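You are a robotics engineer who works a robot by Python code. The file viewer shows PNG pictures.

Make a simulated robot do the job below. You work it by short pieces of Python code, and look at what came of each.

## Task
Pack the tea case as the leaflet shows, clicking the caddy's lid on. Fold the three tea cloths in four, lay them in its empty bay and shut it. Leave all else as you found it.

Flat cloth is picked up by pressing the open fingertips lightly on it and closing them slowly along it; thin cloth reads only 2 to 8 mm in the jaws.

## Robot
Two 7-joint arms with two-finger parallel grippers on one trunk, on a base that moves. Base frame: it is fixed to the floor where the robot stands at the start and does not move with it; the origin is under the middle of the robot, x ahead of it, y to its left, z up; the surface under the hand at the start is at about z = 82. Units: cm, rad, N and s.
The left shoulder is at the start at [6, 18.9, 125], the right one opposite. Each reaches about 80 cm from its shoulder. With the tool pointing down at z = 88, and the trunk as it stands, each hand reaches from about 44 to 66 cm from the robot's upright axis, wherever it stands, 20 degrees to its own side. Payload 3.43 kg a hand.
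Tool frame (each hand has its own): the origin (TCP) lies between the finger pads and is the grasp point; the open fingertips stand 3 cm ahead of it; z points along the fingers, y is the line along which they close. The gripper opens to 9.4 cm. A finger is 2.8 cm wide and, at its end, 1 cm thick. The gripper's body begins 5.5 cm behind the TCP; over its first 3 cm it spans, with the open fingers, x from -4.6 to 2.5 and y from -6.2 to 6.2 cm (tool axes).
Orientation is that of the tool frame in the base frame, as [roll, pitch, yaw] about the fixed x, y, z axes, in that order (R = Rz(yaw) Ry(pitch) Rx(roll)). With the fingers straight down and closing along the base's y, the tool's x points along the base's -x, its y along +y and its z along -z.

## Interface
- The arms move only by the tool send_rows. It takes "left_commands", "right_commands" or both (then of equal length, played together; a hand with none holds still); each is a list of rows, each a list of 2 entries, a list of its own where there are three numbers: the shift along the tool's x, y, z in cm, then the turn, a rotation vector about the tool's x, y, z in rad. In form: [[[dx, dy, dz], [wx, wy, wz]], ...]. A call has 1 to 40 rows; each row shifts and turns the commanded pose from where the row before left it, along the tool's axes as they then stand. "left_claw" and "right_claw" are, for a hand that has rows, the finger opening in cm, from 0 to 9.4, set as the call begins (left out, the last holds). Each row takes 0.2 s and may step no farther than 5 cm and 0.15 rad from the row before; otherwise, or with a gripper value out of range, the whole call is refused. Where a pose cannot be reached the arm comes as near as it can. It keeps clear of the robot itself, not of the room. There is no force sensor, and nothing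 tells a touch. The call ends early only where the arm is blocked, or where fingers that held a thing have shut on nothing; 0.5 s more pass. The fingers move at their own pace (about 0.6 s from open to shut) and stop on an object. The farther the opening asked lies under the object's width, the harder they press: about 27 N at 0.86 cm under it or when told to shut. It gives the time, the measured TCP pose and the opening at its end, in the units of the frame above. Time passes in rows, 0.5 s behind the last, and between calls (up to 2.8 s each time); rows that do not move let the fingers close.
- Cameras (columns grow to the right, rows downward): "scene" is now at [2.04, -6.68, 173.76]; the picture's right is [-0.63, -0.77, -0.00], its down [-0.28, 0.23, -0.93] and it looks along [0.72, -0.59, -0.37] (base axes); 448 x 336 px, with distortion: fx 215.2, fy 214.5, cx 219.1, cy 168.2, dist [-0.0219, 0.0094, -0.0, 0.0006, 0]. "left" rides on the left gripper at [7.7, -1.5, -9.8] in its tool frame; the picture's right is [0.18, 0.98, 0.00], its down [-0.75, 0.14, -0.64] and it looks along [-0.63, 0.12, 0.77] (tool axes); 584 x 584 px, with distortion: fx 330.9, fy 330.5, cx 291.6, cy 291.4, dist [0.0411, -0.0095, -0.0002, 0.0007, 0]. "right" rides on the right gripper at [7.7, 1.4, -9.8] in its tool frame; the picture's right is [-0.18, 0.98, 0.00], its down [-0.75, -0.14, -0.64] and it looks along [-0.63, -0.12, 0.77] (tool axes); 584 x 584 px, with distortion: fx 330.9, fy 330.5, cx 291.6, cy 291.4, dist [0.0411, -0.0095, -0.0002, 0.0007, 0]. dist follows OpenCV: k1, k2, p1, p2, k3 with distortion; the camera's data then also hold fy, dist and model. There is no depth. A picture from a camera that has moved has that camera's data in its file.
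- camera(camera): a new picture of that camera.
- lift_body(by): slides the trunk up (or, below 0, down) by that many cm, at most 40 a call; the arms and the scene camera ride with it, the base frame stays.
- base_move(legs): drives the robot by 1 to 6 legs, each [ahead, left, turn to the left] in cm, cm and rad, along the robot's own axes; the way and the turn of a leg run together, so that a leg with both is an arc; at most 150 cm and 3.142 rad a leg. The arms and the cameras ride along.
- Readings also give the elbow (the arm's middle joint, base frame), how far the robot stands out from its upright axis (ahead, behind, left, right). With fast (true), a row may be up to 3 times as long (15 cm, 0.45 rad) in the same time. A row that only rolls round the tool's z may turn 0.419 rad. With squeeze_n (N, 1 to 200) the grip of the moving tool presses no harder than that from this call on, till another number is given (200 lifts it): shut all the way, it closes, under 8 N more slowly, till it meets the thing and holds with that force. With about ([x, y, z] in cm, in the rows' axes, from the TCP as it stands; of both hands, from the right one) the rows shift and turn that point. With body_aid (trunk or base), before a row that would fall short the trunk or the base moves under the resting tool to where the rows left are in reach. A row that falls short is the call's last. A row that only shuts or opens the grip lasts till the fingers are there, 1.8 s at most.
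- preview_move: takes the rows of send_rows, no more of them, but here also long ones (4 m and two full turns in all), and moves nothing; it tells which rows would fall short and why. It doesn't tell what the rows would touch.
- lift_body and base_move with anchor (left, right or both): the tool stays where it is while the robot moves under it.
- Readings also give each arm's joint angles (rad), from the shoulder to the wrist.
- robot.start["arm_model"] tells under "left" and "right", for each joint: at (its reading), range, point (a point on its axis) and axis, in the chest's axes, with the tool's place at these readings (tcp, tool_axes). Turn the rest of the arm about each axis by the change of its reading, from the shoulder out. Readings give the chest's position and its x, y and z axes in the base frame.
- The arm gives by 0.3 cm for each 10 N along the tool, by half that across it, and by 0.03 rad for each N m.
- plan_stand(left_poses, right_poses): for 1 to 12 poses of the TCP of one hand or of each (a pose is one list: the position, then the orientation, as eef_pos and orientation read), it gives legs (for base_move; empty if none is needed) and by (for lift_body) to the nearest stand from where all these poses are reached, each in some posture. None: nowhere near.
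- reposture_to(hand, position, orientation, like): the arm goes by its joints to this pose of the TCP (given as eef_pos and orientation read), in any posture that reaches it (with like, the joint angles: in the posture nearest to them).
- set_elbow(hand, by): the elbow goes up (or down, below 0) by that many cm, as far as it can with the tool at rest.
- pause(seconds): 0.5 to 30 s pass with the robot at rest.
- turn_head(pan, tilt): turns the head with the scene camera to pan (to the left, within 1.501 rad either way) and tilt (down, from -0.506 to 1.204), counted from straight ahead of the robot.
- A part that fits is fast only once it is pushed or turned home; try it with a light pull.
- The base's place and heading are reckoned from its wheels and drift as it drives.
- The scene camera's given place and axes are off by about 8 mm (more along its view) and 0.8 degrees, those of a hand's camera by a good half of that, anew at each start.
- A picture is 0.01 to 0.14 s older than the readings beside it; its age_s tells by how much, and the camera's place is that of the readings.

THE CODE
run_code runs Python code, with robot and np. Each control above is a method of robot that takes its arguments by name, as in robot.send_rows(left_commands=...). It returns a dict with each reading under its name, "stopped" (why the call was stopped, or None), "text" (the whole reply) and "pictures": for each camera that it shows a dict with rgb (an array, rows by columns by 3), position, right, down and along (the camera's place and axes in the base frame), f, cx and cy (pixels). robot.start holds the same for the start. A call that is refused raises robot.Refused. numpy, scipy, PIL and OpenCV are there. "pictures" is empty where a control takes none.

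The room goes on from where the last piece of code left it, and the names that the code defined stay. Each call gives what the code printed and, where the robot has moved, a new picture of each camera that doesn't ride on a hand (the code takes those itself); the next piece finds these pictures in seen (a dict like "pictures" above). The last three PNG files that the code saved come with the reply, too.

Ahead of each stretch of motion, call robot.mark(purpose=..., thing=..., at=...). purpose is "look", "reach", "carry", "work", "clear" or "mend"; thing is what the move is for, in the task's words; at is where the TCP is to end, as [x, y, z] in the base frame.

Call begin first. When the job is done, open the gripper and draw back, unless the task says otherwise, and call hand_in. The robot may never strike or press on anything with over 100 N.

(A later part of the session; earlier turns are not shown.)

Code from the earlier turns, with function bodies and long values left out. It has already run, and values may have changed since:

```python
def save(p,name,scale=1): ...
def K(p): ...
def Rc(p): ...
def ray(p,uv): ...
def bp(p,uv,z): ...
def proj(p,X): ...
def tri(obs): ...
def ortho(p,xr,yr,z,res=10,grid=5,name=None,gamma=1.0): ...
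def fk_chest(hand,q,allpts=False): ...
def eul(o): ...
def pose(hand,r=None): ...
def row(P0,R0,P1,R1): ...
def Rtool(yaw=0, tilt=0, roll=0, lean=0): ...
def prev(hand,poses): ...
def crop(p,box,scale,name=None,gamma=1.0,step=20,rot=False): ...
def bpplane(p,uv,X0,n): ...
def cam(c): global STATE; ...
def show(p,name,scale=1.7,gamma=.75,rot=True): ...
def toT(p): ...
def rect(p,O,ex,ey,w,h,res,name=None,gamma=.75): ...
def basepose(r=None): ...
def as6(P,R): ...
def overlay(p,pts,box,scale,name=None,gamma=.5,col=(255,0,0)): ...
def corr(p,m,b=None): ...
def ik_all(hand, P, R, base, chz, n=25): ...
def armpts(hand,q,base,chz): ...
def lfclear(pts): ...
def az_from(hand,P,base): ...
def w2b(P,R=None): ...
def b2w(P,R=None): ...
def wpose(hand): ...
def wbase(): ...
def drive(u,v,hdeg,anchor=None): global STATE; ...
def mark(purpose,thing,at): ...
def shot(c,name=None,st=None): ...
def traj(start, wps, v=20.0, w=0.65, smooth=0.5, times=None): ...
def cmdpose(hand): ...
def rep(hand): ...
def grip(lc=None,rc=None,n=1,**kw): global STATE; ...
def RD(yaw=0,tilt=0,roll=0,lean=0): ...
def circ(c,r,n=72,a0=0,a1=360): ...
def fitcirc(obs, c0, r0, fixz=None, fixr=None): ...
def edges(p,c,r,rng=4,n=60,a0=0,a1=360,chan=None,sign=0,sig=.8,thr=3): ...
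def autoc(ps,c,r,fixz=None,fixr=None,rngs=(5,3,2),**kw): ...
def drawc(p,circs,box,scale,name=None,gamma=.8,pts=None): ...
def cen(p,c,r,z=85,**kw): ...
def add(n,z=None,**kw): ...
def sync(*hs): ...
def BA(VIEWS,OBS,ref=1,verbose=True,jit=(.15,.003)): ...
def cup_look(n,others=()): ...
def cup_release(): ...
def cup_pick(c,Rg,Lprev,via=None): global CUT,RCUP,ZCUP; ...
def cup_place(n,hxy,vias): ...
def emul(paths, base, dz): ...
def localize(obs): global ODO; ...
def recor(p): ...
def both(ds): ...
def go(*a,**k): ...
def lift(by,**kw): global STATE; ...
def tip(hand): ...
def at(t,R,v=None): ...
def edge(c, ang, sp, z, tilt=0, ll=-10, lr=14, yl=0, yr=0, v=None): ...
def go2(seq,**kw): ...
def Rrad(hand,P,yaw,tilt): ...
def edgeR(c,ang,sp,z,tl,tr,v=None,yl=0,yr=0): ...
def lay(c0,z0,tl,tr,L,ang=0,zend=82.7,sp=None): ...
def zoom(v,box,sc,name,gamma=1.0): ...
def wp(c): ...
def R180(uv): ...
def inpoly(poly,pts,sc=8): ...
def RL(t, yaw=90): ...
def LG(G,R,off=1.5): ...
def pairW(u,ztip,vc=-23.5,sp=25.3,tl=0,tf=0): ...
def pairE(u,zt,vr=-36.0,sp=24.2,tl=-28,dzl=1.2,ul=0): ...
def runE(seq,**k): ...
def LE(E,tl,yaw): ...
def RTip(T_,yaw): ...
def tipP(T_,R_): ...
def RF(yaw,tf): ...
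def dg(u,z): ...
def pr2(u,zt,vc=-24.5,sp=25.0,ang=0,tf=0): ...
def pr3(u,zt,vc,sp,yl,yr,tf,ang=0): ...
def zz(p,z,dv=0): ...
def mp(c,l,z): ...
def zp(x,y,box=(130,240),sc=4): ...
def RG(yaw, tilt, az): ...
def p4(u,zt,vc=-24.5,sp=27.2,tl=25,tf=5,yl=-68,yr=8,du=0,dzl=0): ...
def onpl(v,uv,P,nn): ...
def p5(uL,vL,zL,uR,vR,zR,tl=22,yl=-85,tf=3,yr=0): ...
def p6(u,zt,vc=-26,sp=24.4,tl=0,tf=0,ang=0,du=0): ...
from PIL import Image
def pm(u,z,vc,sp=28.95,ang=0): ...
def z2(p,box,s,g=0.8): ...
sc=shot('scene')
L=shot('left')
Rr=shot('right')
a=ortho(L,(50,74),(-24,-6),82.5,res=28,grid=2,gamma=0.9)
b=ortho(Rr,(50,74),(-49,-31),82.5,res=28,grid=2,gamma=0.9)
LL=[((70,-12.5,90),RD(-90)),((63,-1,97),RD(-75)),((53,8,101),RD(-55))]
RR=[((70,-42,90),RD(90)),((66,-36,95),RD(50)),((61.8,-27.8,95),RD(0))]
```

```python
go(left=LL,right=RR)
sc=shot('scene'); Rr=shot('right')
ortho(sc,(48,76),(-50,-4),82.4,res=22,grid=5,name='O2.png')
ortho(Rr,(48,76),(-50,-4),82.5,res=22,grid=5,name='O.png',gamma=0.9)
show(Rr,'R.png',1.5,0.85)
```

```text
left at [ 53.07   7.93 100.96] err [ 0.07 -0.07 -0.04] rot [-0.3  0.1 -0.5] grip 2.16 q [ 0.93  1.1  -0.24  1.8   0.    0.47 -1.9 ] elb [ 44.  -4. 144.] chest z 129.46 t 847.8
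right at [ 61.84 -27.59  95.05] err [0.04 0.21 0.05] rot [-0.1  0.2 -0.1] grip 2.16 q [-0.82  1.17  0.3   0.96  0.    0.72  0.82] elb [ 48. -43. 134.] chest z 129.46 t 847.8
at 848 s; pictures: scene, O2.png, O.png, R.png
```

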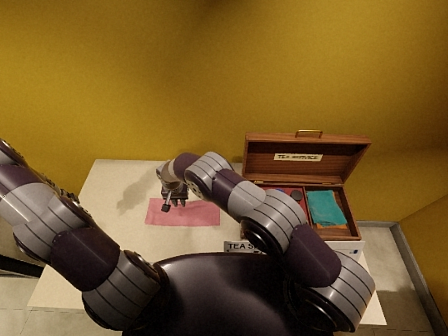

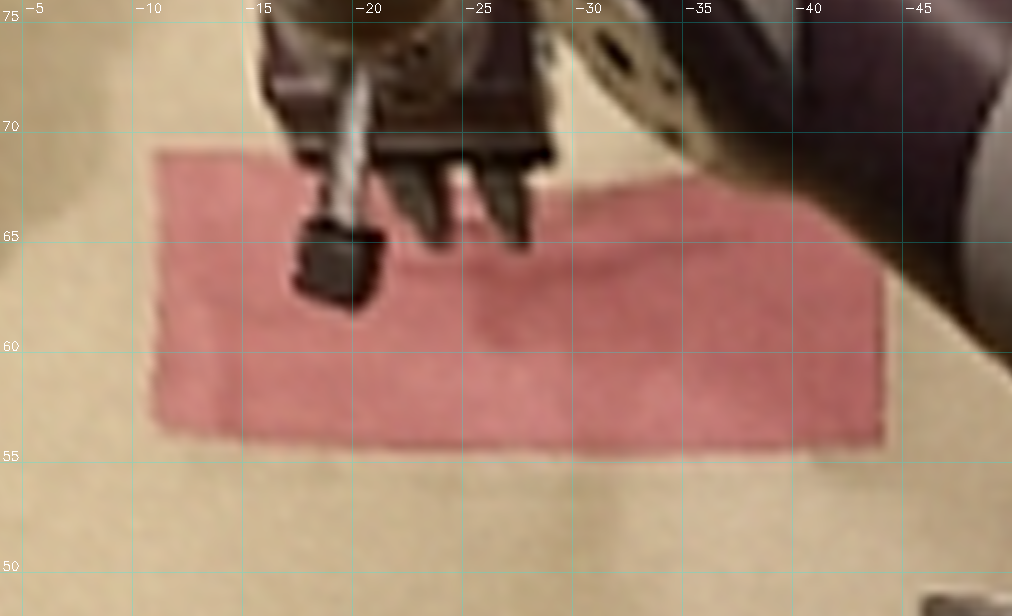

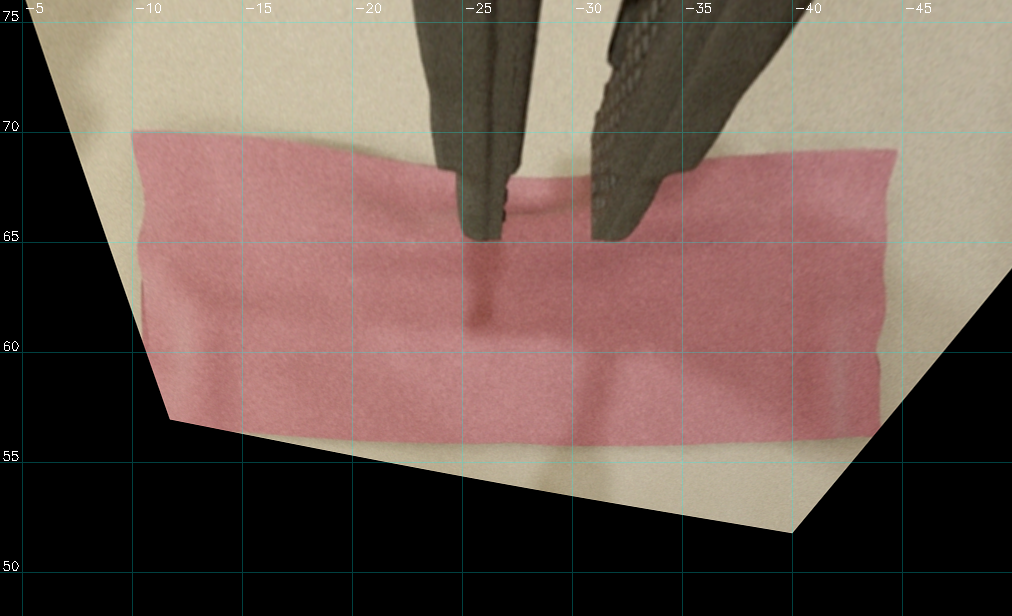

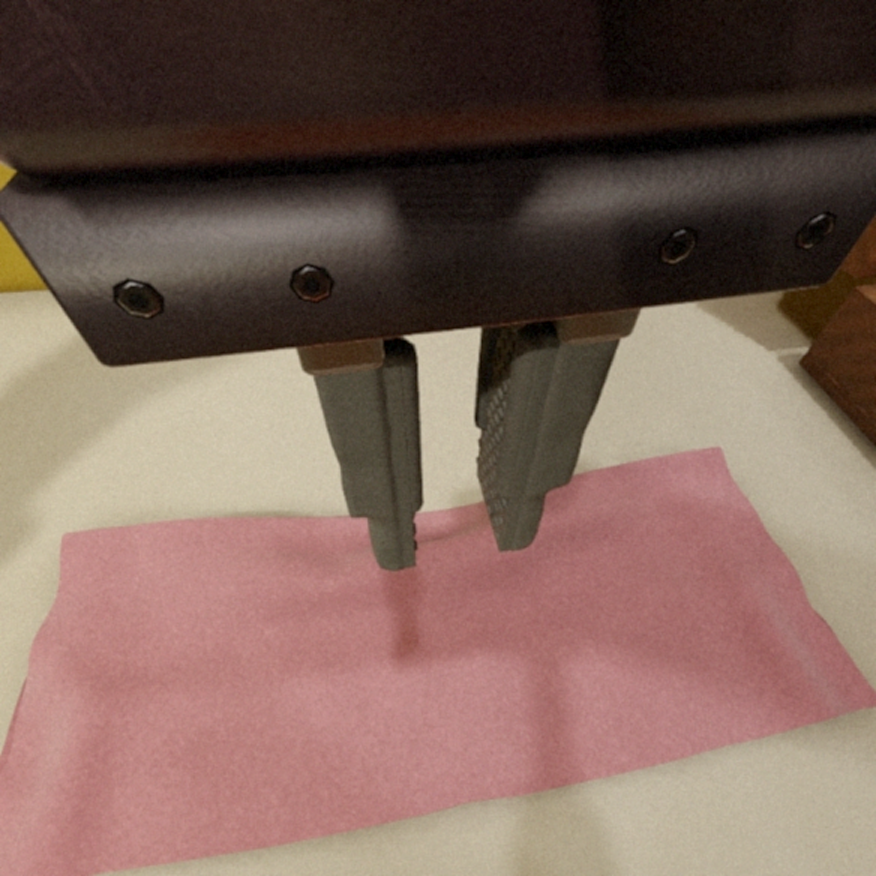

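```python
Pc=np.array([62.0,-27.35,85.0]); Rc=RD(-0.5)
mark('reach','pink tea cloth',Pc)
go(right=[(Pc+[0,0,3],Rc),(Pc,Rc,4)],rc=6.0,v=10)
R0=shot('right')
grip(None,0,squeeze_n=7.5)
R1=shot('right')
go(right=[(Pc+[0,0,0.5],Rc)],rc=0,v=2,squeeze_n=60,hold=3)
Rr=shot('right'); sc=shot('scene')
Image.fromarray(np.hstack([x['rgb'][::-1,::-1][200:520] for x in (R1,Rr)])).save('G.png')
ortho(sc,(48,76),(-50,-4),82.4,res=22,grid=5,name='O2.png')
```

```text
right at [ 62.04 -27.07  85.35] err [0.04 0.28 0.35] rot [ 0.1 -0.  -0.1] grip 5.94 q [-0.82  1.56  0.19  0.66  0.    0.73  0.83] elb [ 48. -42. 124.] chest z 129.48 t 850.3
Traceback (most recent call last):
  File "code307", line 4, in <module>
    R0=shot('right')
  File "code19", line 29, in shot
    q=corr(t,MOUNT[c],ODO);q['raw']=t
  File "code17", line 45, in corr
    q=dict(p);Rm=Rc(p).T
                 ~~^^^
TypeError: 'numpy.ndarray' object is not callable
at 850 s; pictures: scene
```

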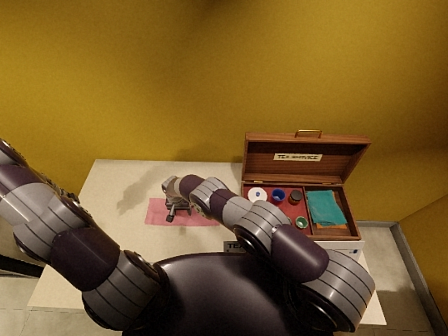

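```python
Rpin=Rc
def Rc(p): return np.array([p['right'],p['down'],p['along']],float)
R0=shot('right')
grip(None,0,squeeze_n=7.5)
R1=shot('right')
go(right=[(Pc+[0,0,0.5],Rpin)],rc=0,v=2,squeeze_n=60,hold=3)
Rr=shot('right'); sc=shot('scene')
Image.fromarray(np.hstack([x['rgb'][::-1,::-1][200:520] for x in (R1,Rr)])).save('G.png')
ortho(sc,(48,76),(-50,-4),82.4,res=22,grid=5,name='O2.png')
```

```text
right at [ 62.08 -27.11  85.35] err [0.08 0.24 0.35] rot [ 0.1 -0.1  0.1] grip 1.08 q [-0.82  1.55  0.19  0.66  0.    0.73  0.83] elb [ 48. -43. 124.] chest z 129.47 t 854.4
right at [ 62.   -27.14  85.45] err [-0.    0.21 -0.05] rot [-0.   0.   0.1] grip 0.35 q [-0.82  1.54  0.2   0.68  0.    0.72  0.83] elb [ 48. -42. 124.] chest z 129.49 t 856.0
at 856 s; pictures: scene, G.png, O2.png
```

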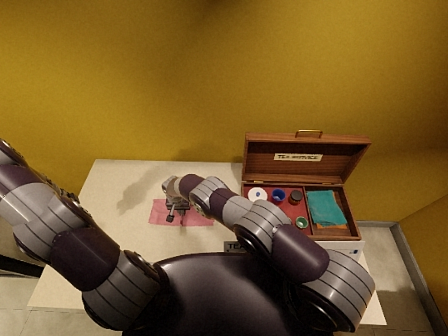

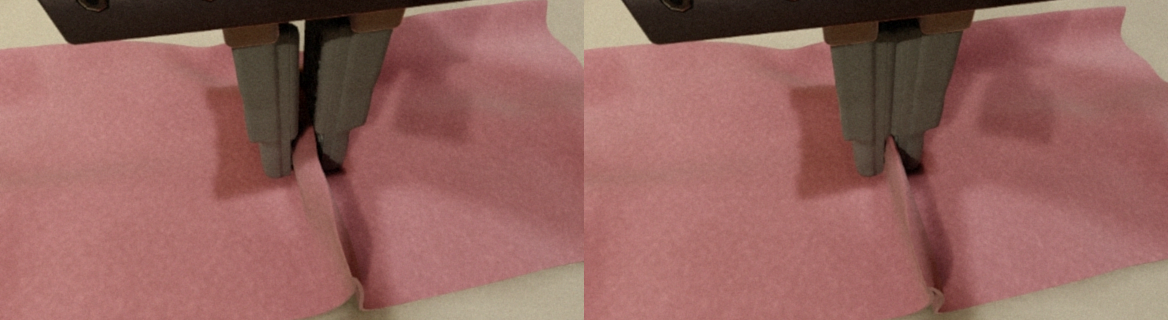

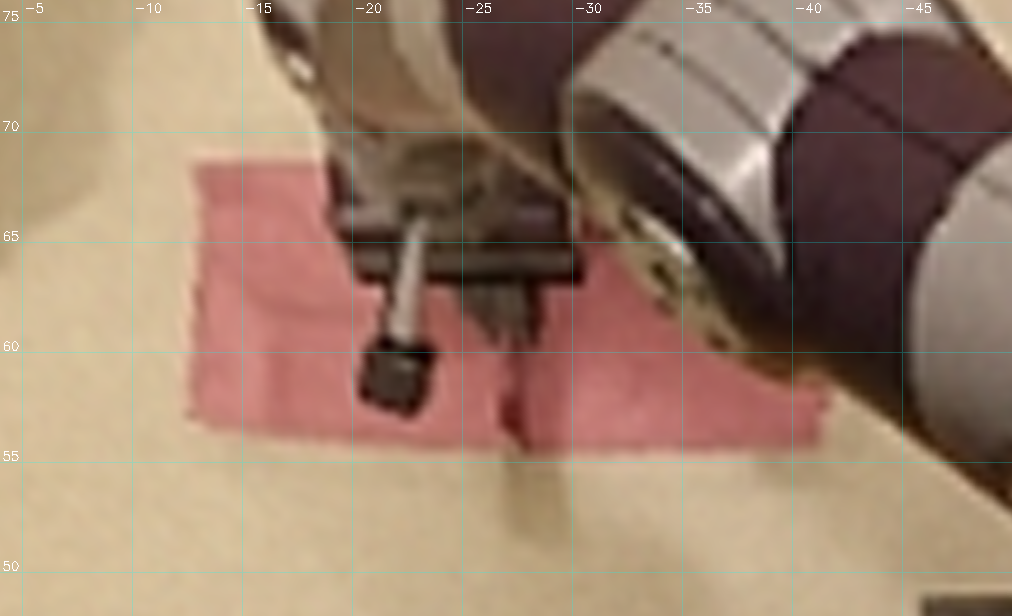

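```python
ortho(Rr,(52,74),(-47,-8),82.6,res=26,grid=5,name='O.png',gamma=0.9)
mark('work','pink tea cloth',(59.5,-28,104.8))
go(right=[((61.6,-27.4,92),Rpin),((60.5,-27.6,99),Rpin),((59,-28,104.8),RD(3))],v=9,hold=2)
Rr=shot('right'); sc=shot('scene'); L=shot('left')
show(Rr,'R.png',1.5,0.85)
uv=proj(sc,np.array([[59,-28,92]]))[0]; x,y=map(int,uv)
crop(sc,(x-45,y-45,x+45,y+45),10,'Z2.png',0.9,step=10)
```

```text
right at [ 59.03 -27.82 104.8 ] err [0.03 0.18 0.  ] rot [ 0.   0.1 -0. ] grip 0.35 q [-0.85  0.84  0.35  1.19  0.    0.76  0.8 ] elb [ 45. -44. 143.] chest z 129.49 t 859.3
at 861 s; pictures: scene, O.png, R.png, Z2.png
```

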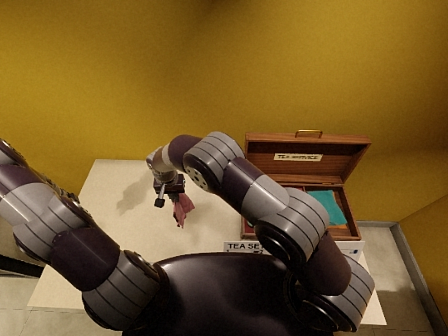

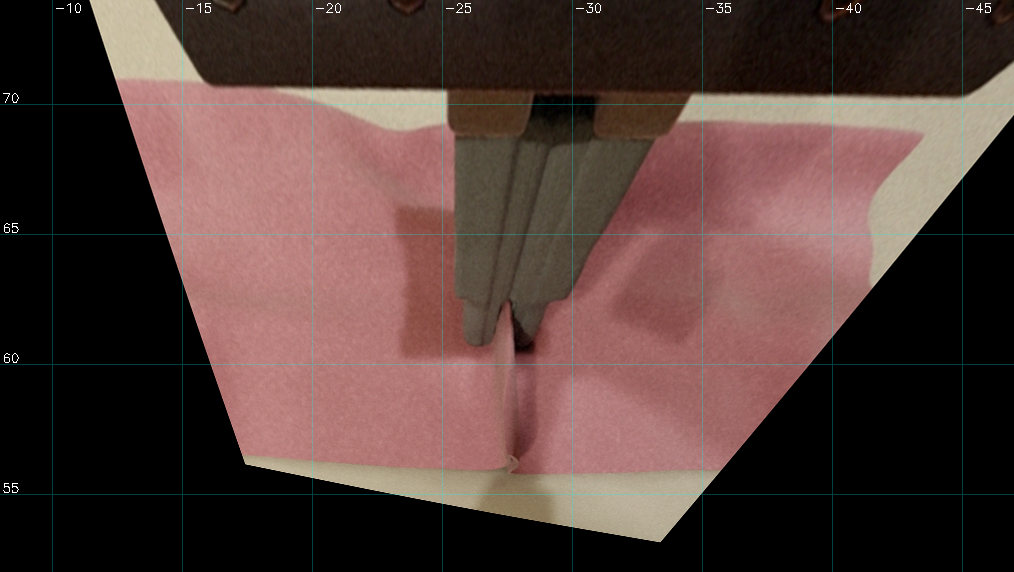

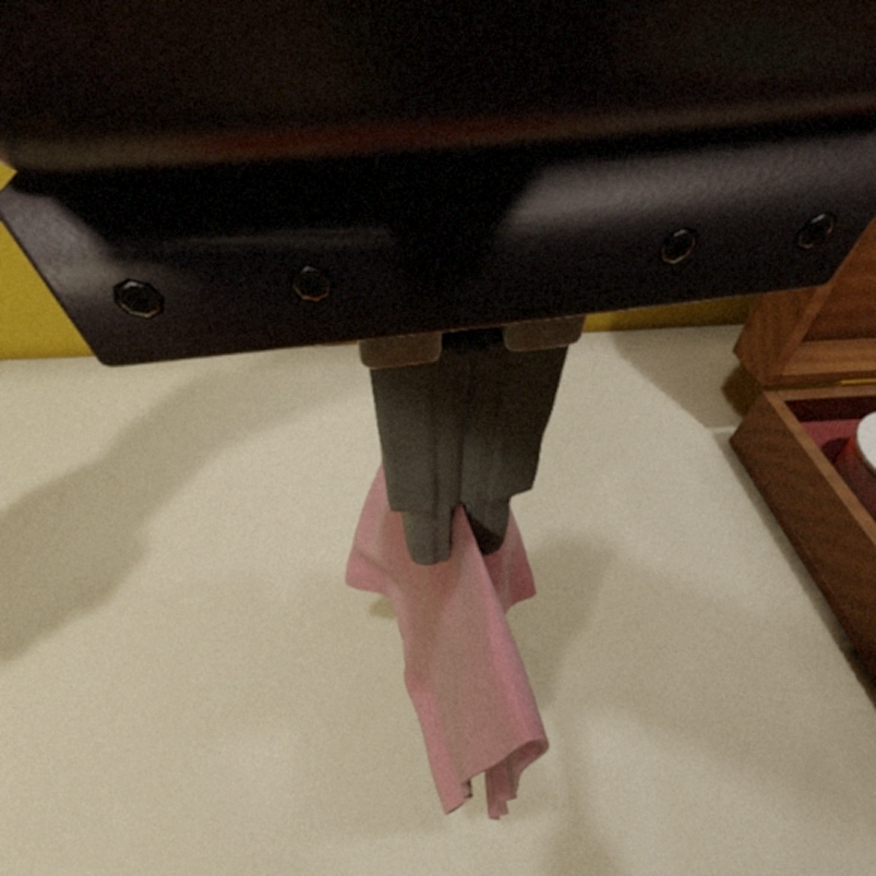

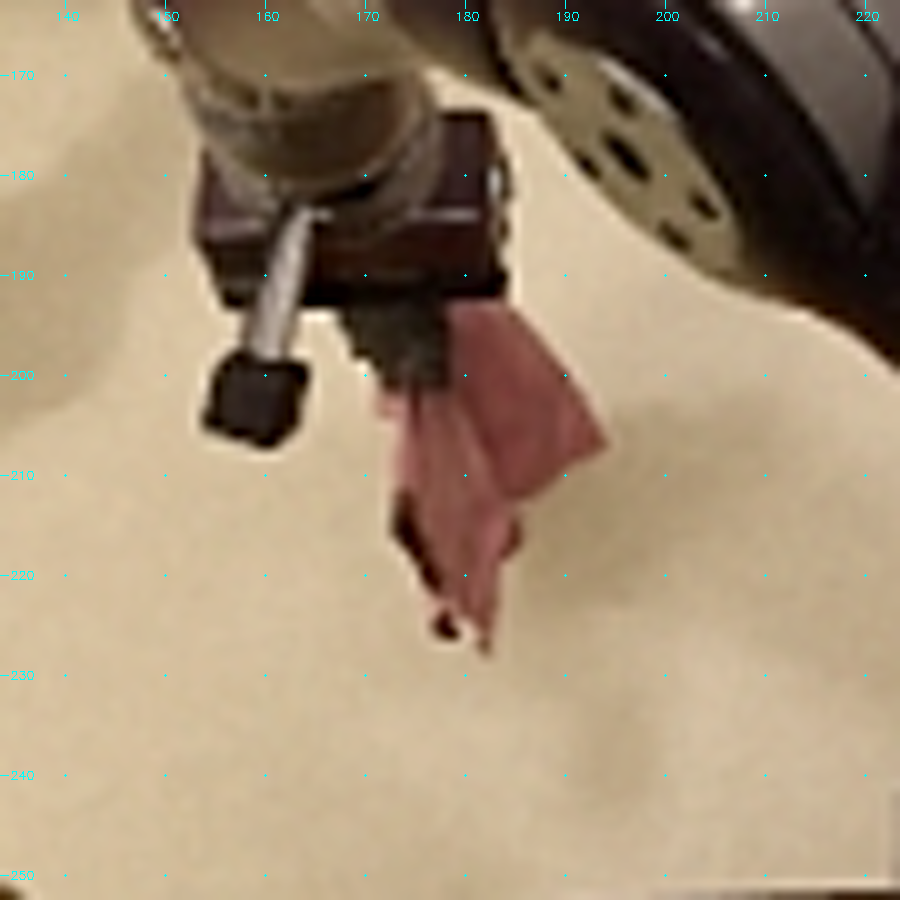

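```python
Rb=RD(88)
mark('carry','pink tea cloth',(68.8,-91.4,88.8))
go(right=[((56.8,-32,109.8),RD(22)),((56,-43,112.3),RD(56)),((56,-60,112.8),RD(80)),((55,-78,112.3),Rb),((51.8,-90.5,109.8),Rb),((50.2,-91.4,106.5),Rb)],v=14,w=0.55,hold=2)
Rr=shot('right'); sc=shot('scene')
show(Rr,'R.png',1.5,0.85)
uv=proj(sc,np.array([[56,-91,92]]))[0]; x,y=map(int,uv)
crop(sc,(x-45,y-50,x+45,y+40),10,'Z2.png',0.9,step=10)
```

```text
right at [ 50.18 -91.22 106.5 ] err [-0.02  0.18 -0.  ] rot [-0.1 -0.1 -0.1] grip 0.35 q [ 0.84  0.4   0.55  1.79  0.    0.4  -2.38] elb [ 41. -81. 151.] chest z 129.48 t 867.6
at 868 s; pictures: scene, R.png, Z2.png
```

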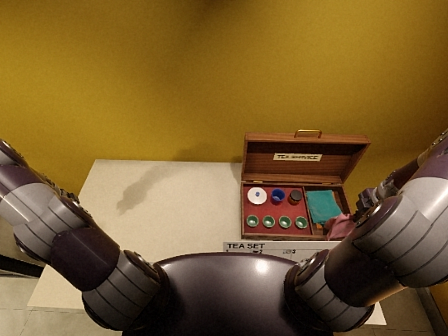

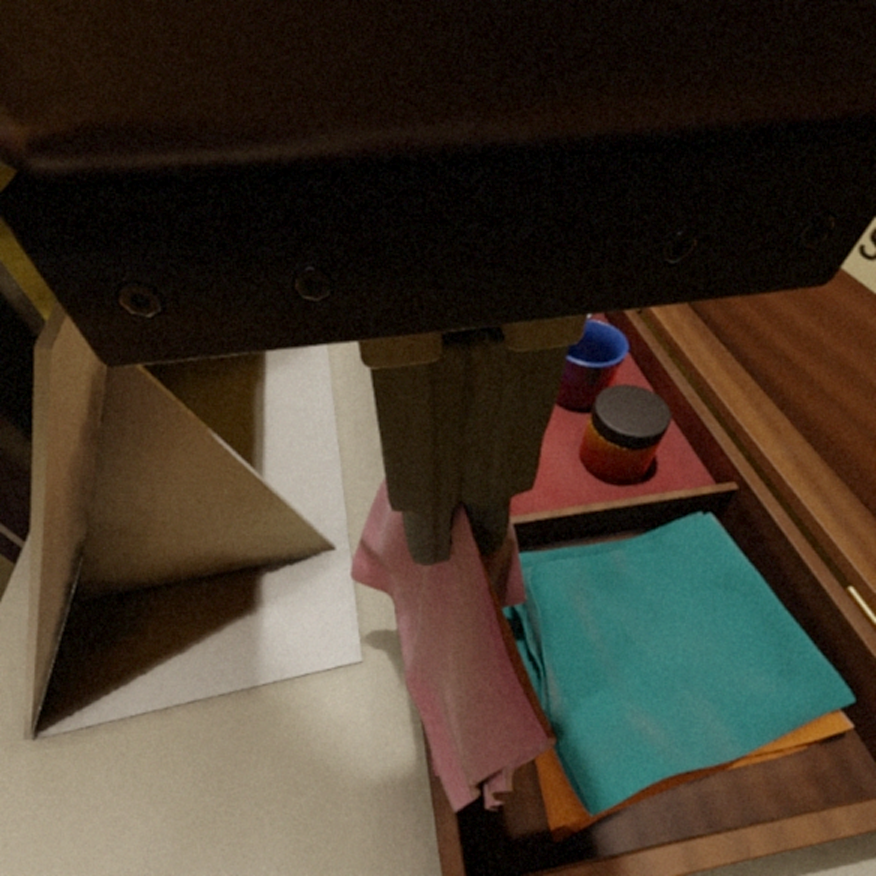

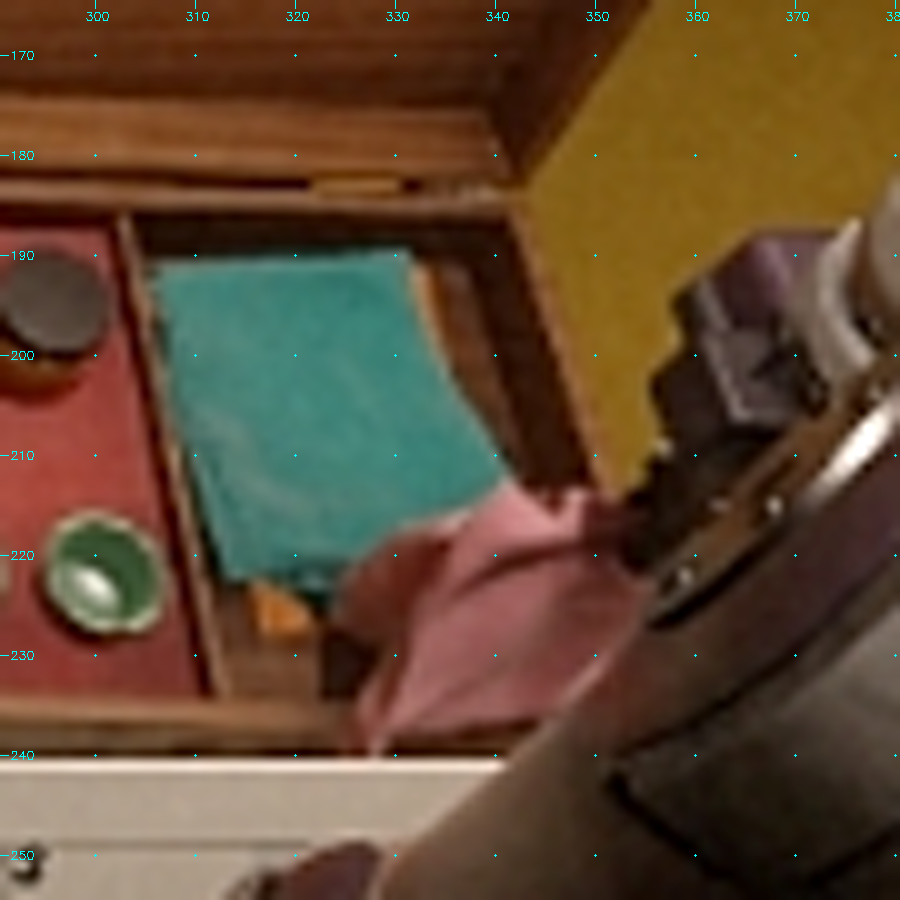

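```python
def h15(x,y): return R180((x/1.5,y/1.5))
print('near-left',tri([(Rr,h15(353,578)),(sc,(327.8,240.2))]))
print('far-left',tri([(Rr,h15(524,598)),(sc,(323.3,226))]))
for nm,uv in (('nl',h15(353,578)),('fl',h15(524,598)),('nr',h15(456,808)),('fr',h15(497,808))):
    print(nm,[np.round(bp(Rr,uv,z),1) for z in (88,89.5,91)])
Image.fromarray(z2(Rr,(215,300,405,570),4,0.7)).save('Z.png')
```

```text
near-left (array([ 46.47819058, -85.8939804 ,  90.02852128]), [2.331389933313673, 0.5455873639349811])
far-left (array([ 55.08561525, -87.77267304,  85.65928521]), [12.765796521373648, 2.979444170841969])
nl [array([ 46.1, -85. ,  88. ]), array([ 46.3, -85.7,  89.5]), array([ 46.4, -86.4,  91. ])]
fl [array([ 55.7, -88.3,  88. ]), array([ 55.3, -88.9,  89.5]), array([ 54.9, -89.4,  91. ])]
nr [array([ 49.6, -96.8,  88. ]), array([ 49.5, -96.9,  89.5]), array([ 49.5, -97. ,  91. ])]
fr [array([ 51.4, -97.2,  88. ]), array([ 51.2, -97.3,  89.5]), array([ 51.1, -97.3,  91. ])]
at 868 s; pictures: Z.png
```

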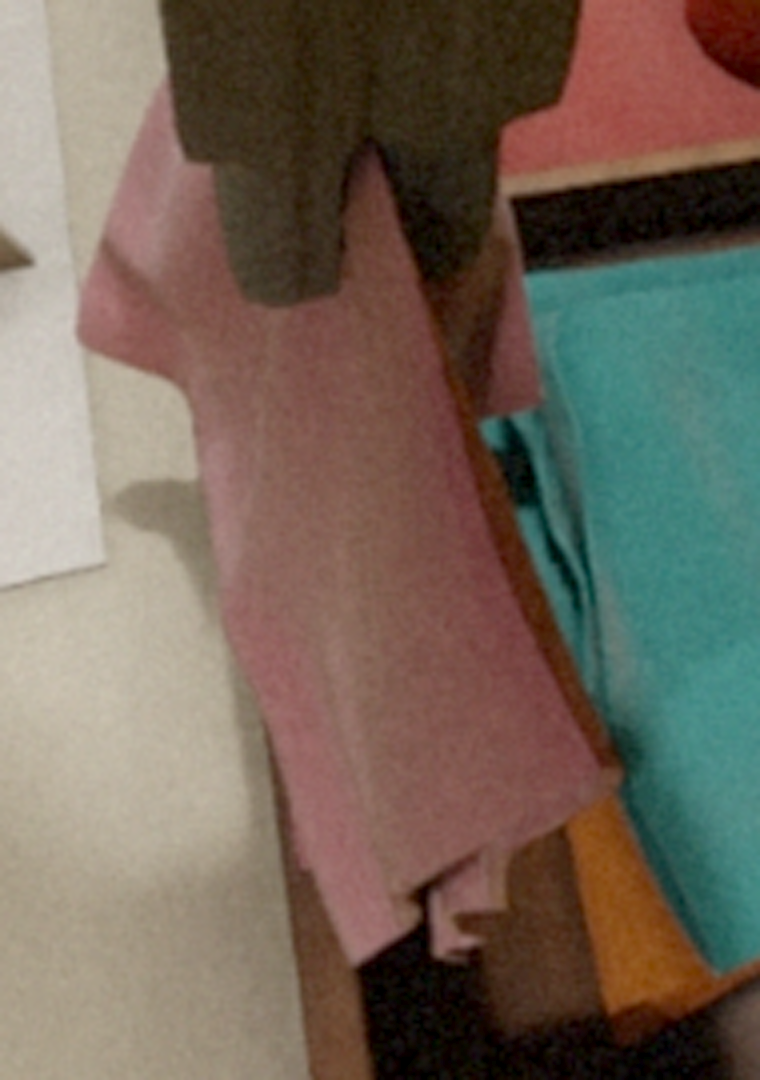

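```python
go(right=[((49.2,-91.2,104.6),RG(88,6,180)),((49.2,-91.2,102.6),RG(88,8,180)),((53.5,-91,101.5),RG(88,4,180)),((58.7,-91,99.6),Rb),((62.3,-91.1,96.6),Rb)],v=4.5)
Rr=shot('right'); sc=shot('scene')
show(Rr,'R.png',1.5,0.8)
uv=proj(sc,np.array([[60,-91,88]]))[0]; x,y=map(int,uv)
crop(sc,(x-45,y-45,x+45,y+45),10,'Z2.png',0.9,step=10)
```

```text
right at [ 62.24 -90.95  96.57] err [-0.06  0.15 -0.03] rot [ 0.  0. -0.] grip 0.35 q [ 0.63  0.88  0.46  1.33  0.    0.47 -2.17] elb [ 50. -82. 140.] chest z 129.47 t 872.7
at 873 s; pictures: scene, R.png, Z2.png
```

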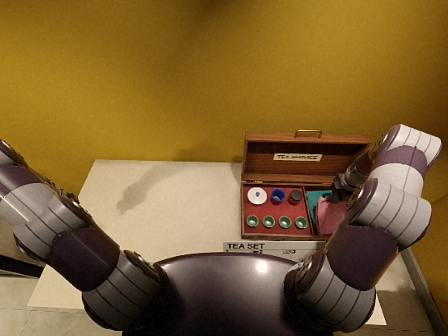

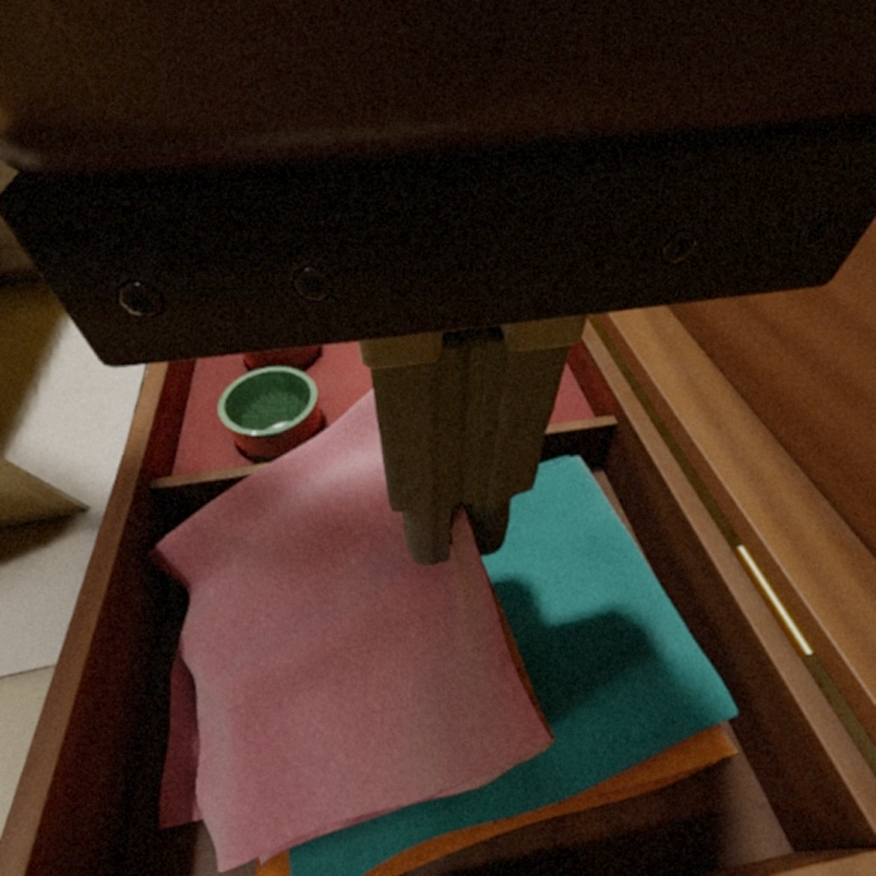

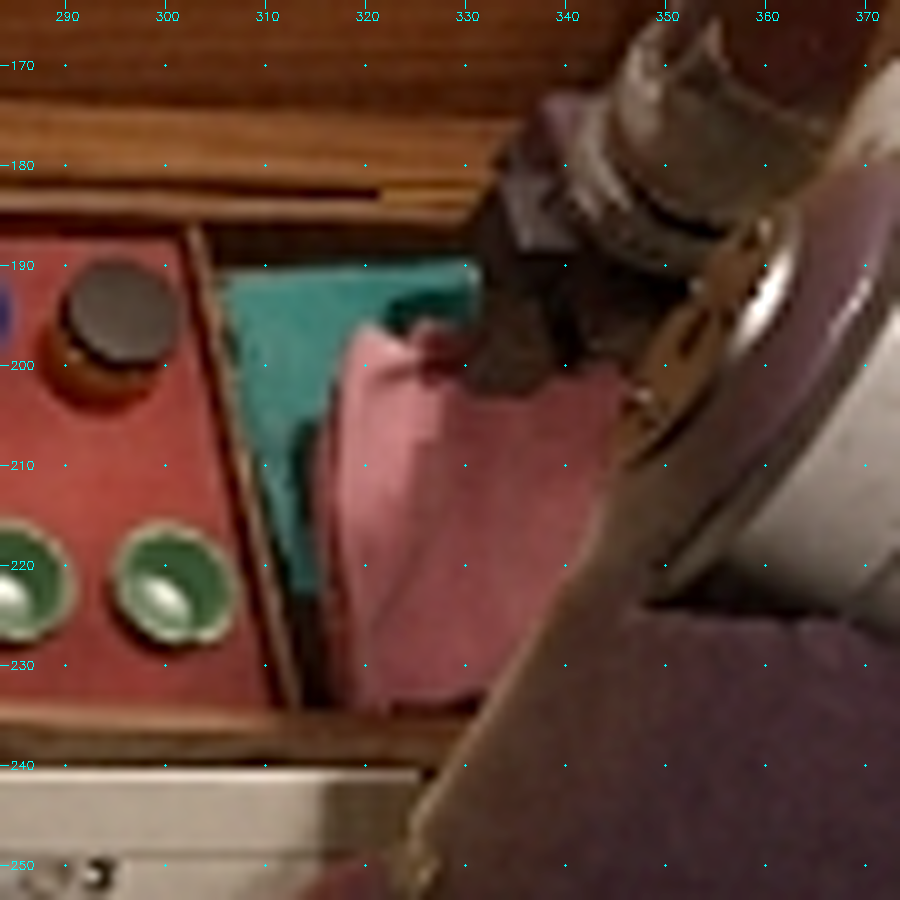

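```python
ortho(Rr,(47,76),(-103,-80),85.3,res=30,grid=2,name='O0.png',gamma=0.7)
go(right=[((65.3,-91.2,94),Rb),((67.6,-91.3,91),Rb),((68.6,-91.4,89.0),Rb)],v=4.5)
Rr=shot('right'); sc=shot('scene')
show(Rr,'R.png',1.5,0.75)
uv=proj(sc,np.array([[60,-91,88]]))[0]; x,y=map(int,uv)
crop(sc,(x-45,y-45,x+45,y+45),10,'Z2.png',0.9,step=10)
```

```text
right at [ 68.51 -91.15  88.96] err [-0.09  0.25 -0.04] rot [ 0.  0. -0.] grip 0.35 q [ 0.56  1.29  0.32  0.94  0.    0.6  -2.1 ] elb [ 53. -82. 130.] chest z 129.47 t 876.1
at 876 s; pictures: scene, O0.png, R.png, Z2.png
```

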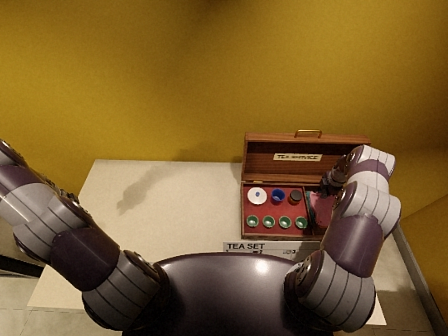

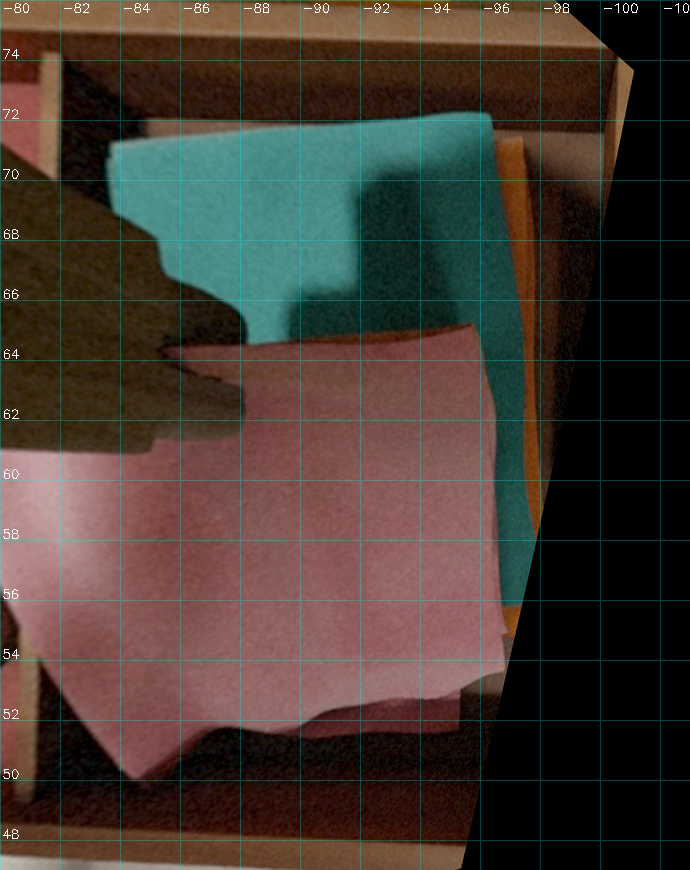

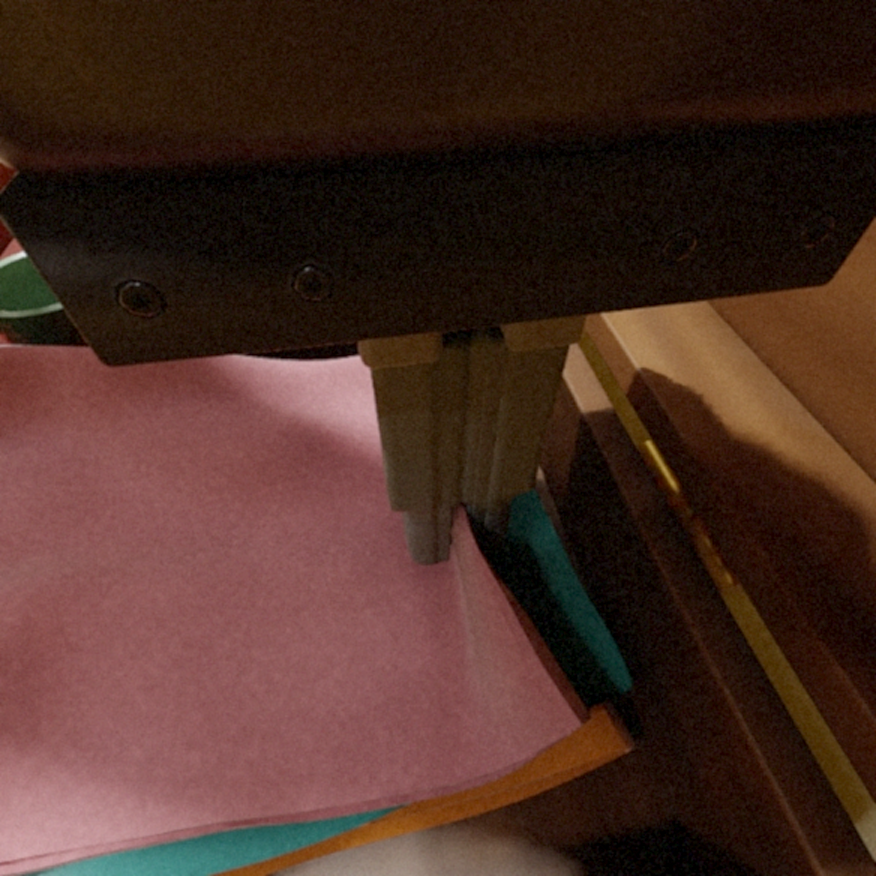

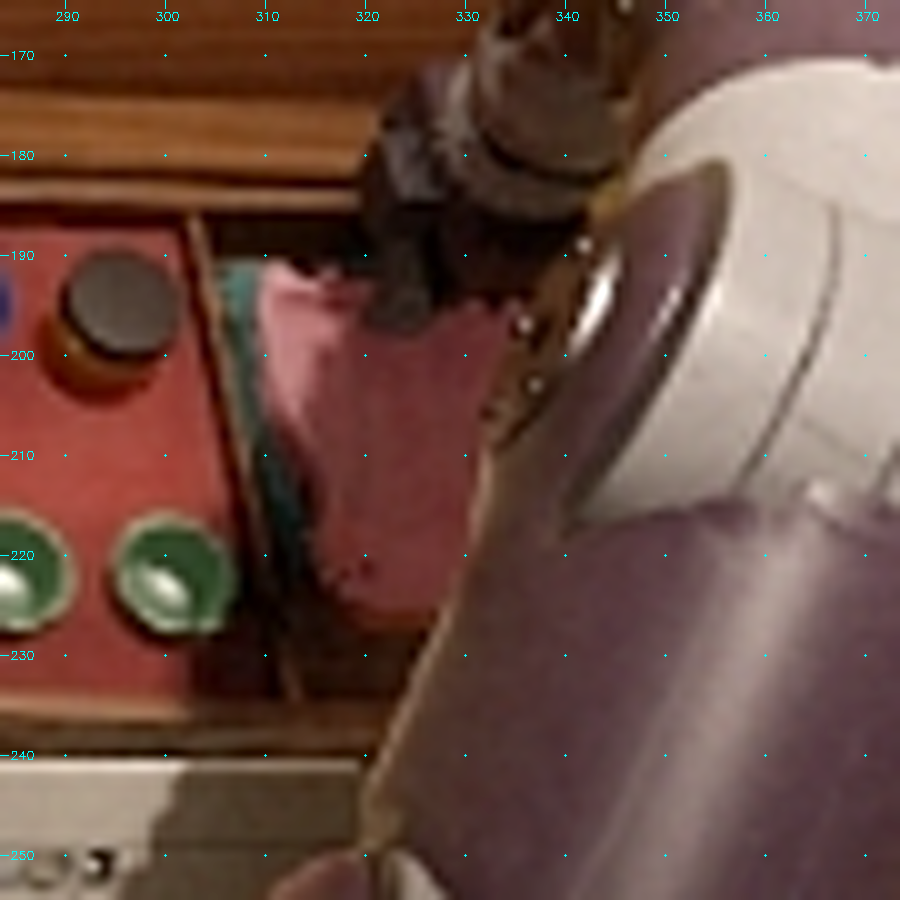

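```python
mark('clear','pink tea cloth',(61.5,-91,101))
go(right=[((69.5,-91.4,89.7),Rb,3),((69.2,-91.2,93),Rb,8),((61.5,-91,101),Rb)],rc=2.2,pre=2,v=12)
Rr=shot('right'); sc=shot('scene')
show(Rr,'R.png',1.5,0.75)
ortho(Rr,(47,76),(-103,-80),86,res=30,grid=2,name='O0.png',gamma=0.7)
uv=proj(sc,np.array([[60,-91,88]]))[0]; x,y=map(int,uv)
crop(sc,(x-45,y-45,x+45,y+45),10,'Z2.png',0.9,step=10)
```

```text
right at [ 61.4  -90.77 101.07] err [-0.1   0.23  0.07] rot [-0.1 -0.1 -0. ] grip 2.16 q [ 0.64  0.74  0.47  1.42  0.    0.5  -2.18] elb [ 48. -81. 144.] chest z 129.47 t 879.4
at 879 s; pictures: scene, R.png, O0.png, Z2.png
```

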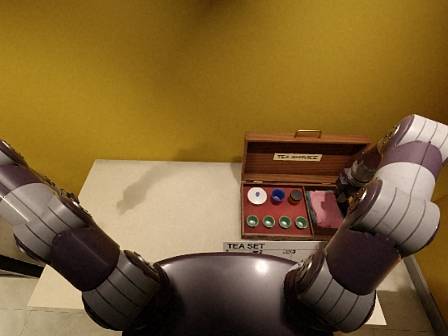

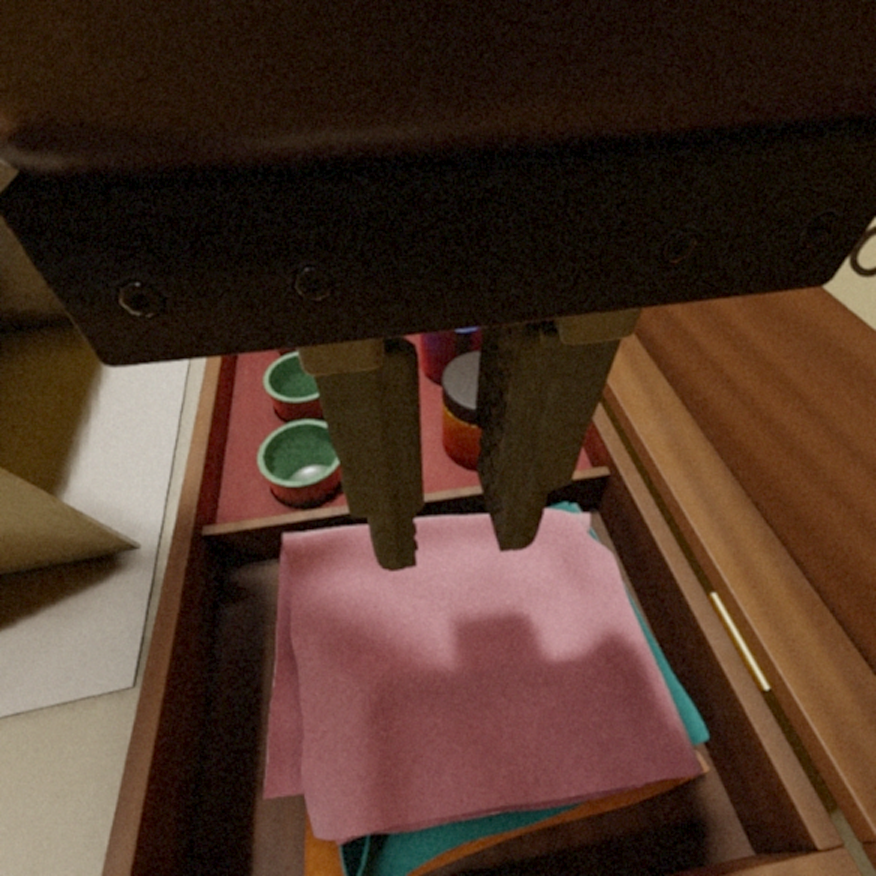

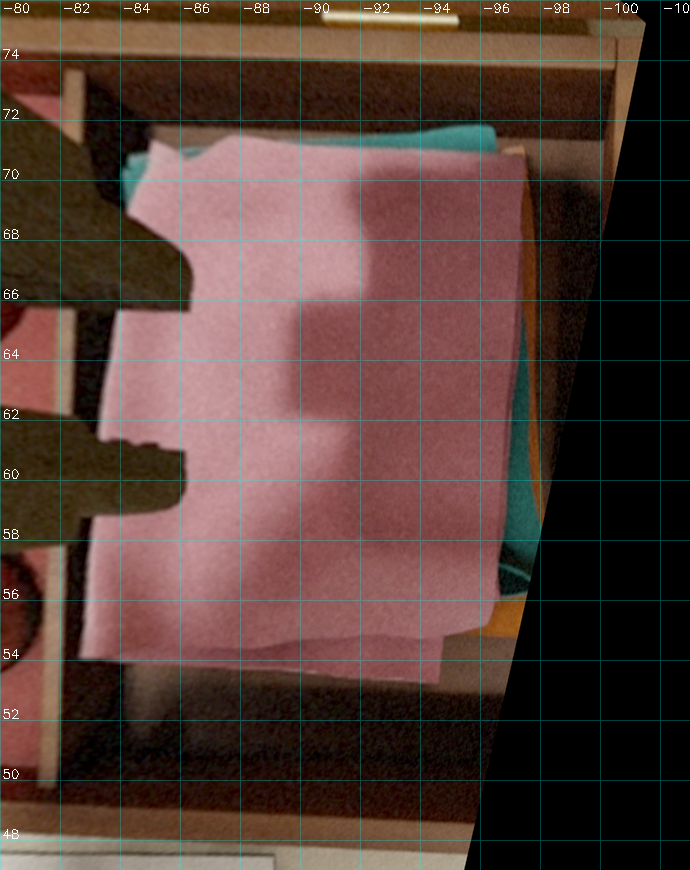

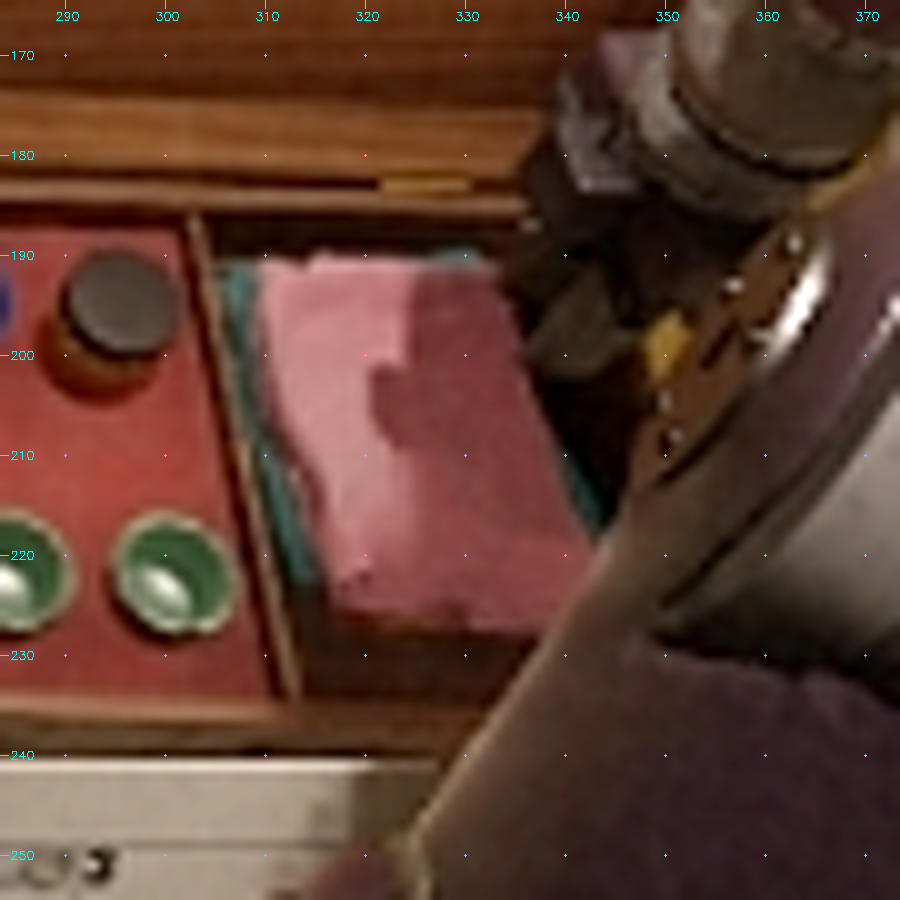

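```python
Image.fromarray(z2(Rr,(160,330,300,584),4,0.6)).save('Z.png')
uv=proj(sc,np.array([[60,-91,86]]))[0]; x,y=map(int,uv)
ims=[shot('scene')['rgb'].astype(float) for _ in range(6)]
sca=dict(sc); sca['rgb']=np.mean(ims,0).astype(np.uint8)
crop(sca,(300,182,350,236),18,'Z2.png',0.7,step=5)
ims=[shot('right')['rgb'].astype(float) for _ in range(6)]
Ra=dict(Rr); Ra['rgb']=np.mean(ims,0).astype(np.uint8)
Image.fromarray(z2(Ra,(160,320,490,584),3.6,0.6)).save('Z.png')
```

```text
at 879 s; pictures: Z2.png, Z.png
```

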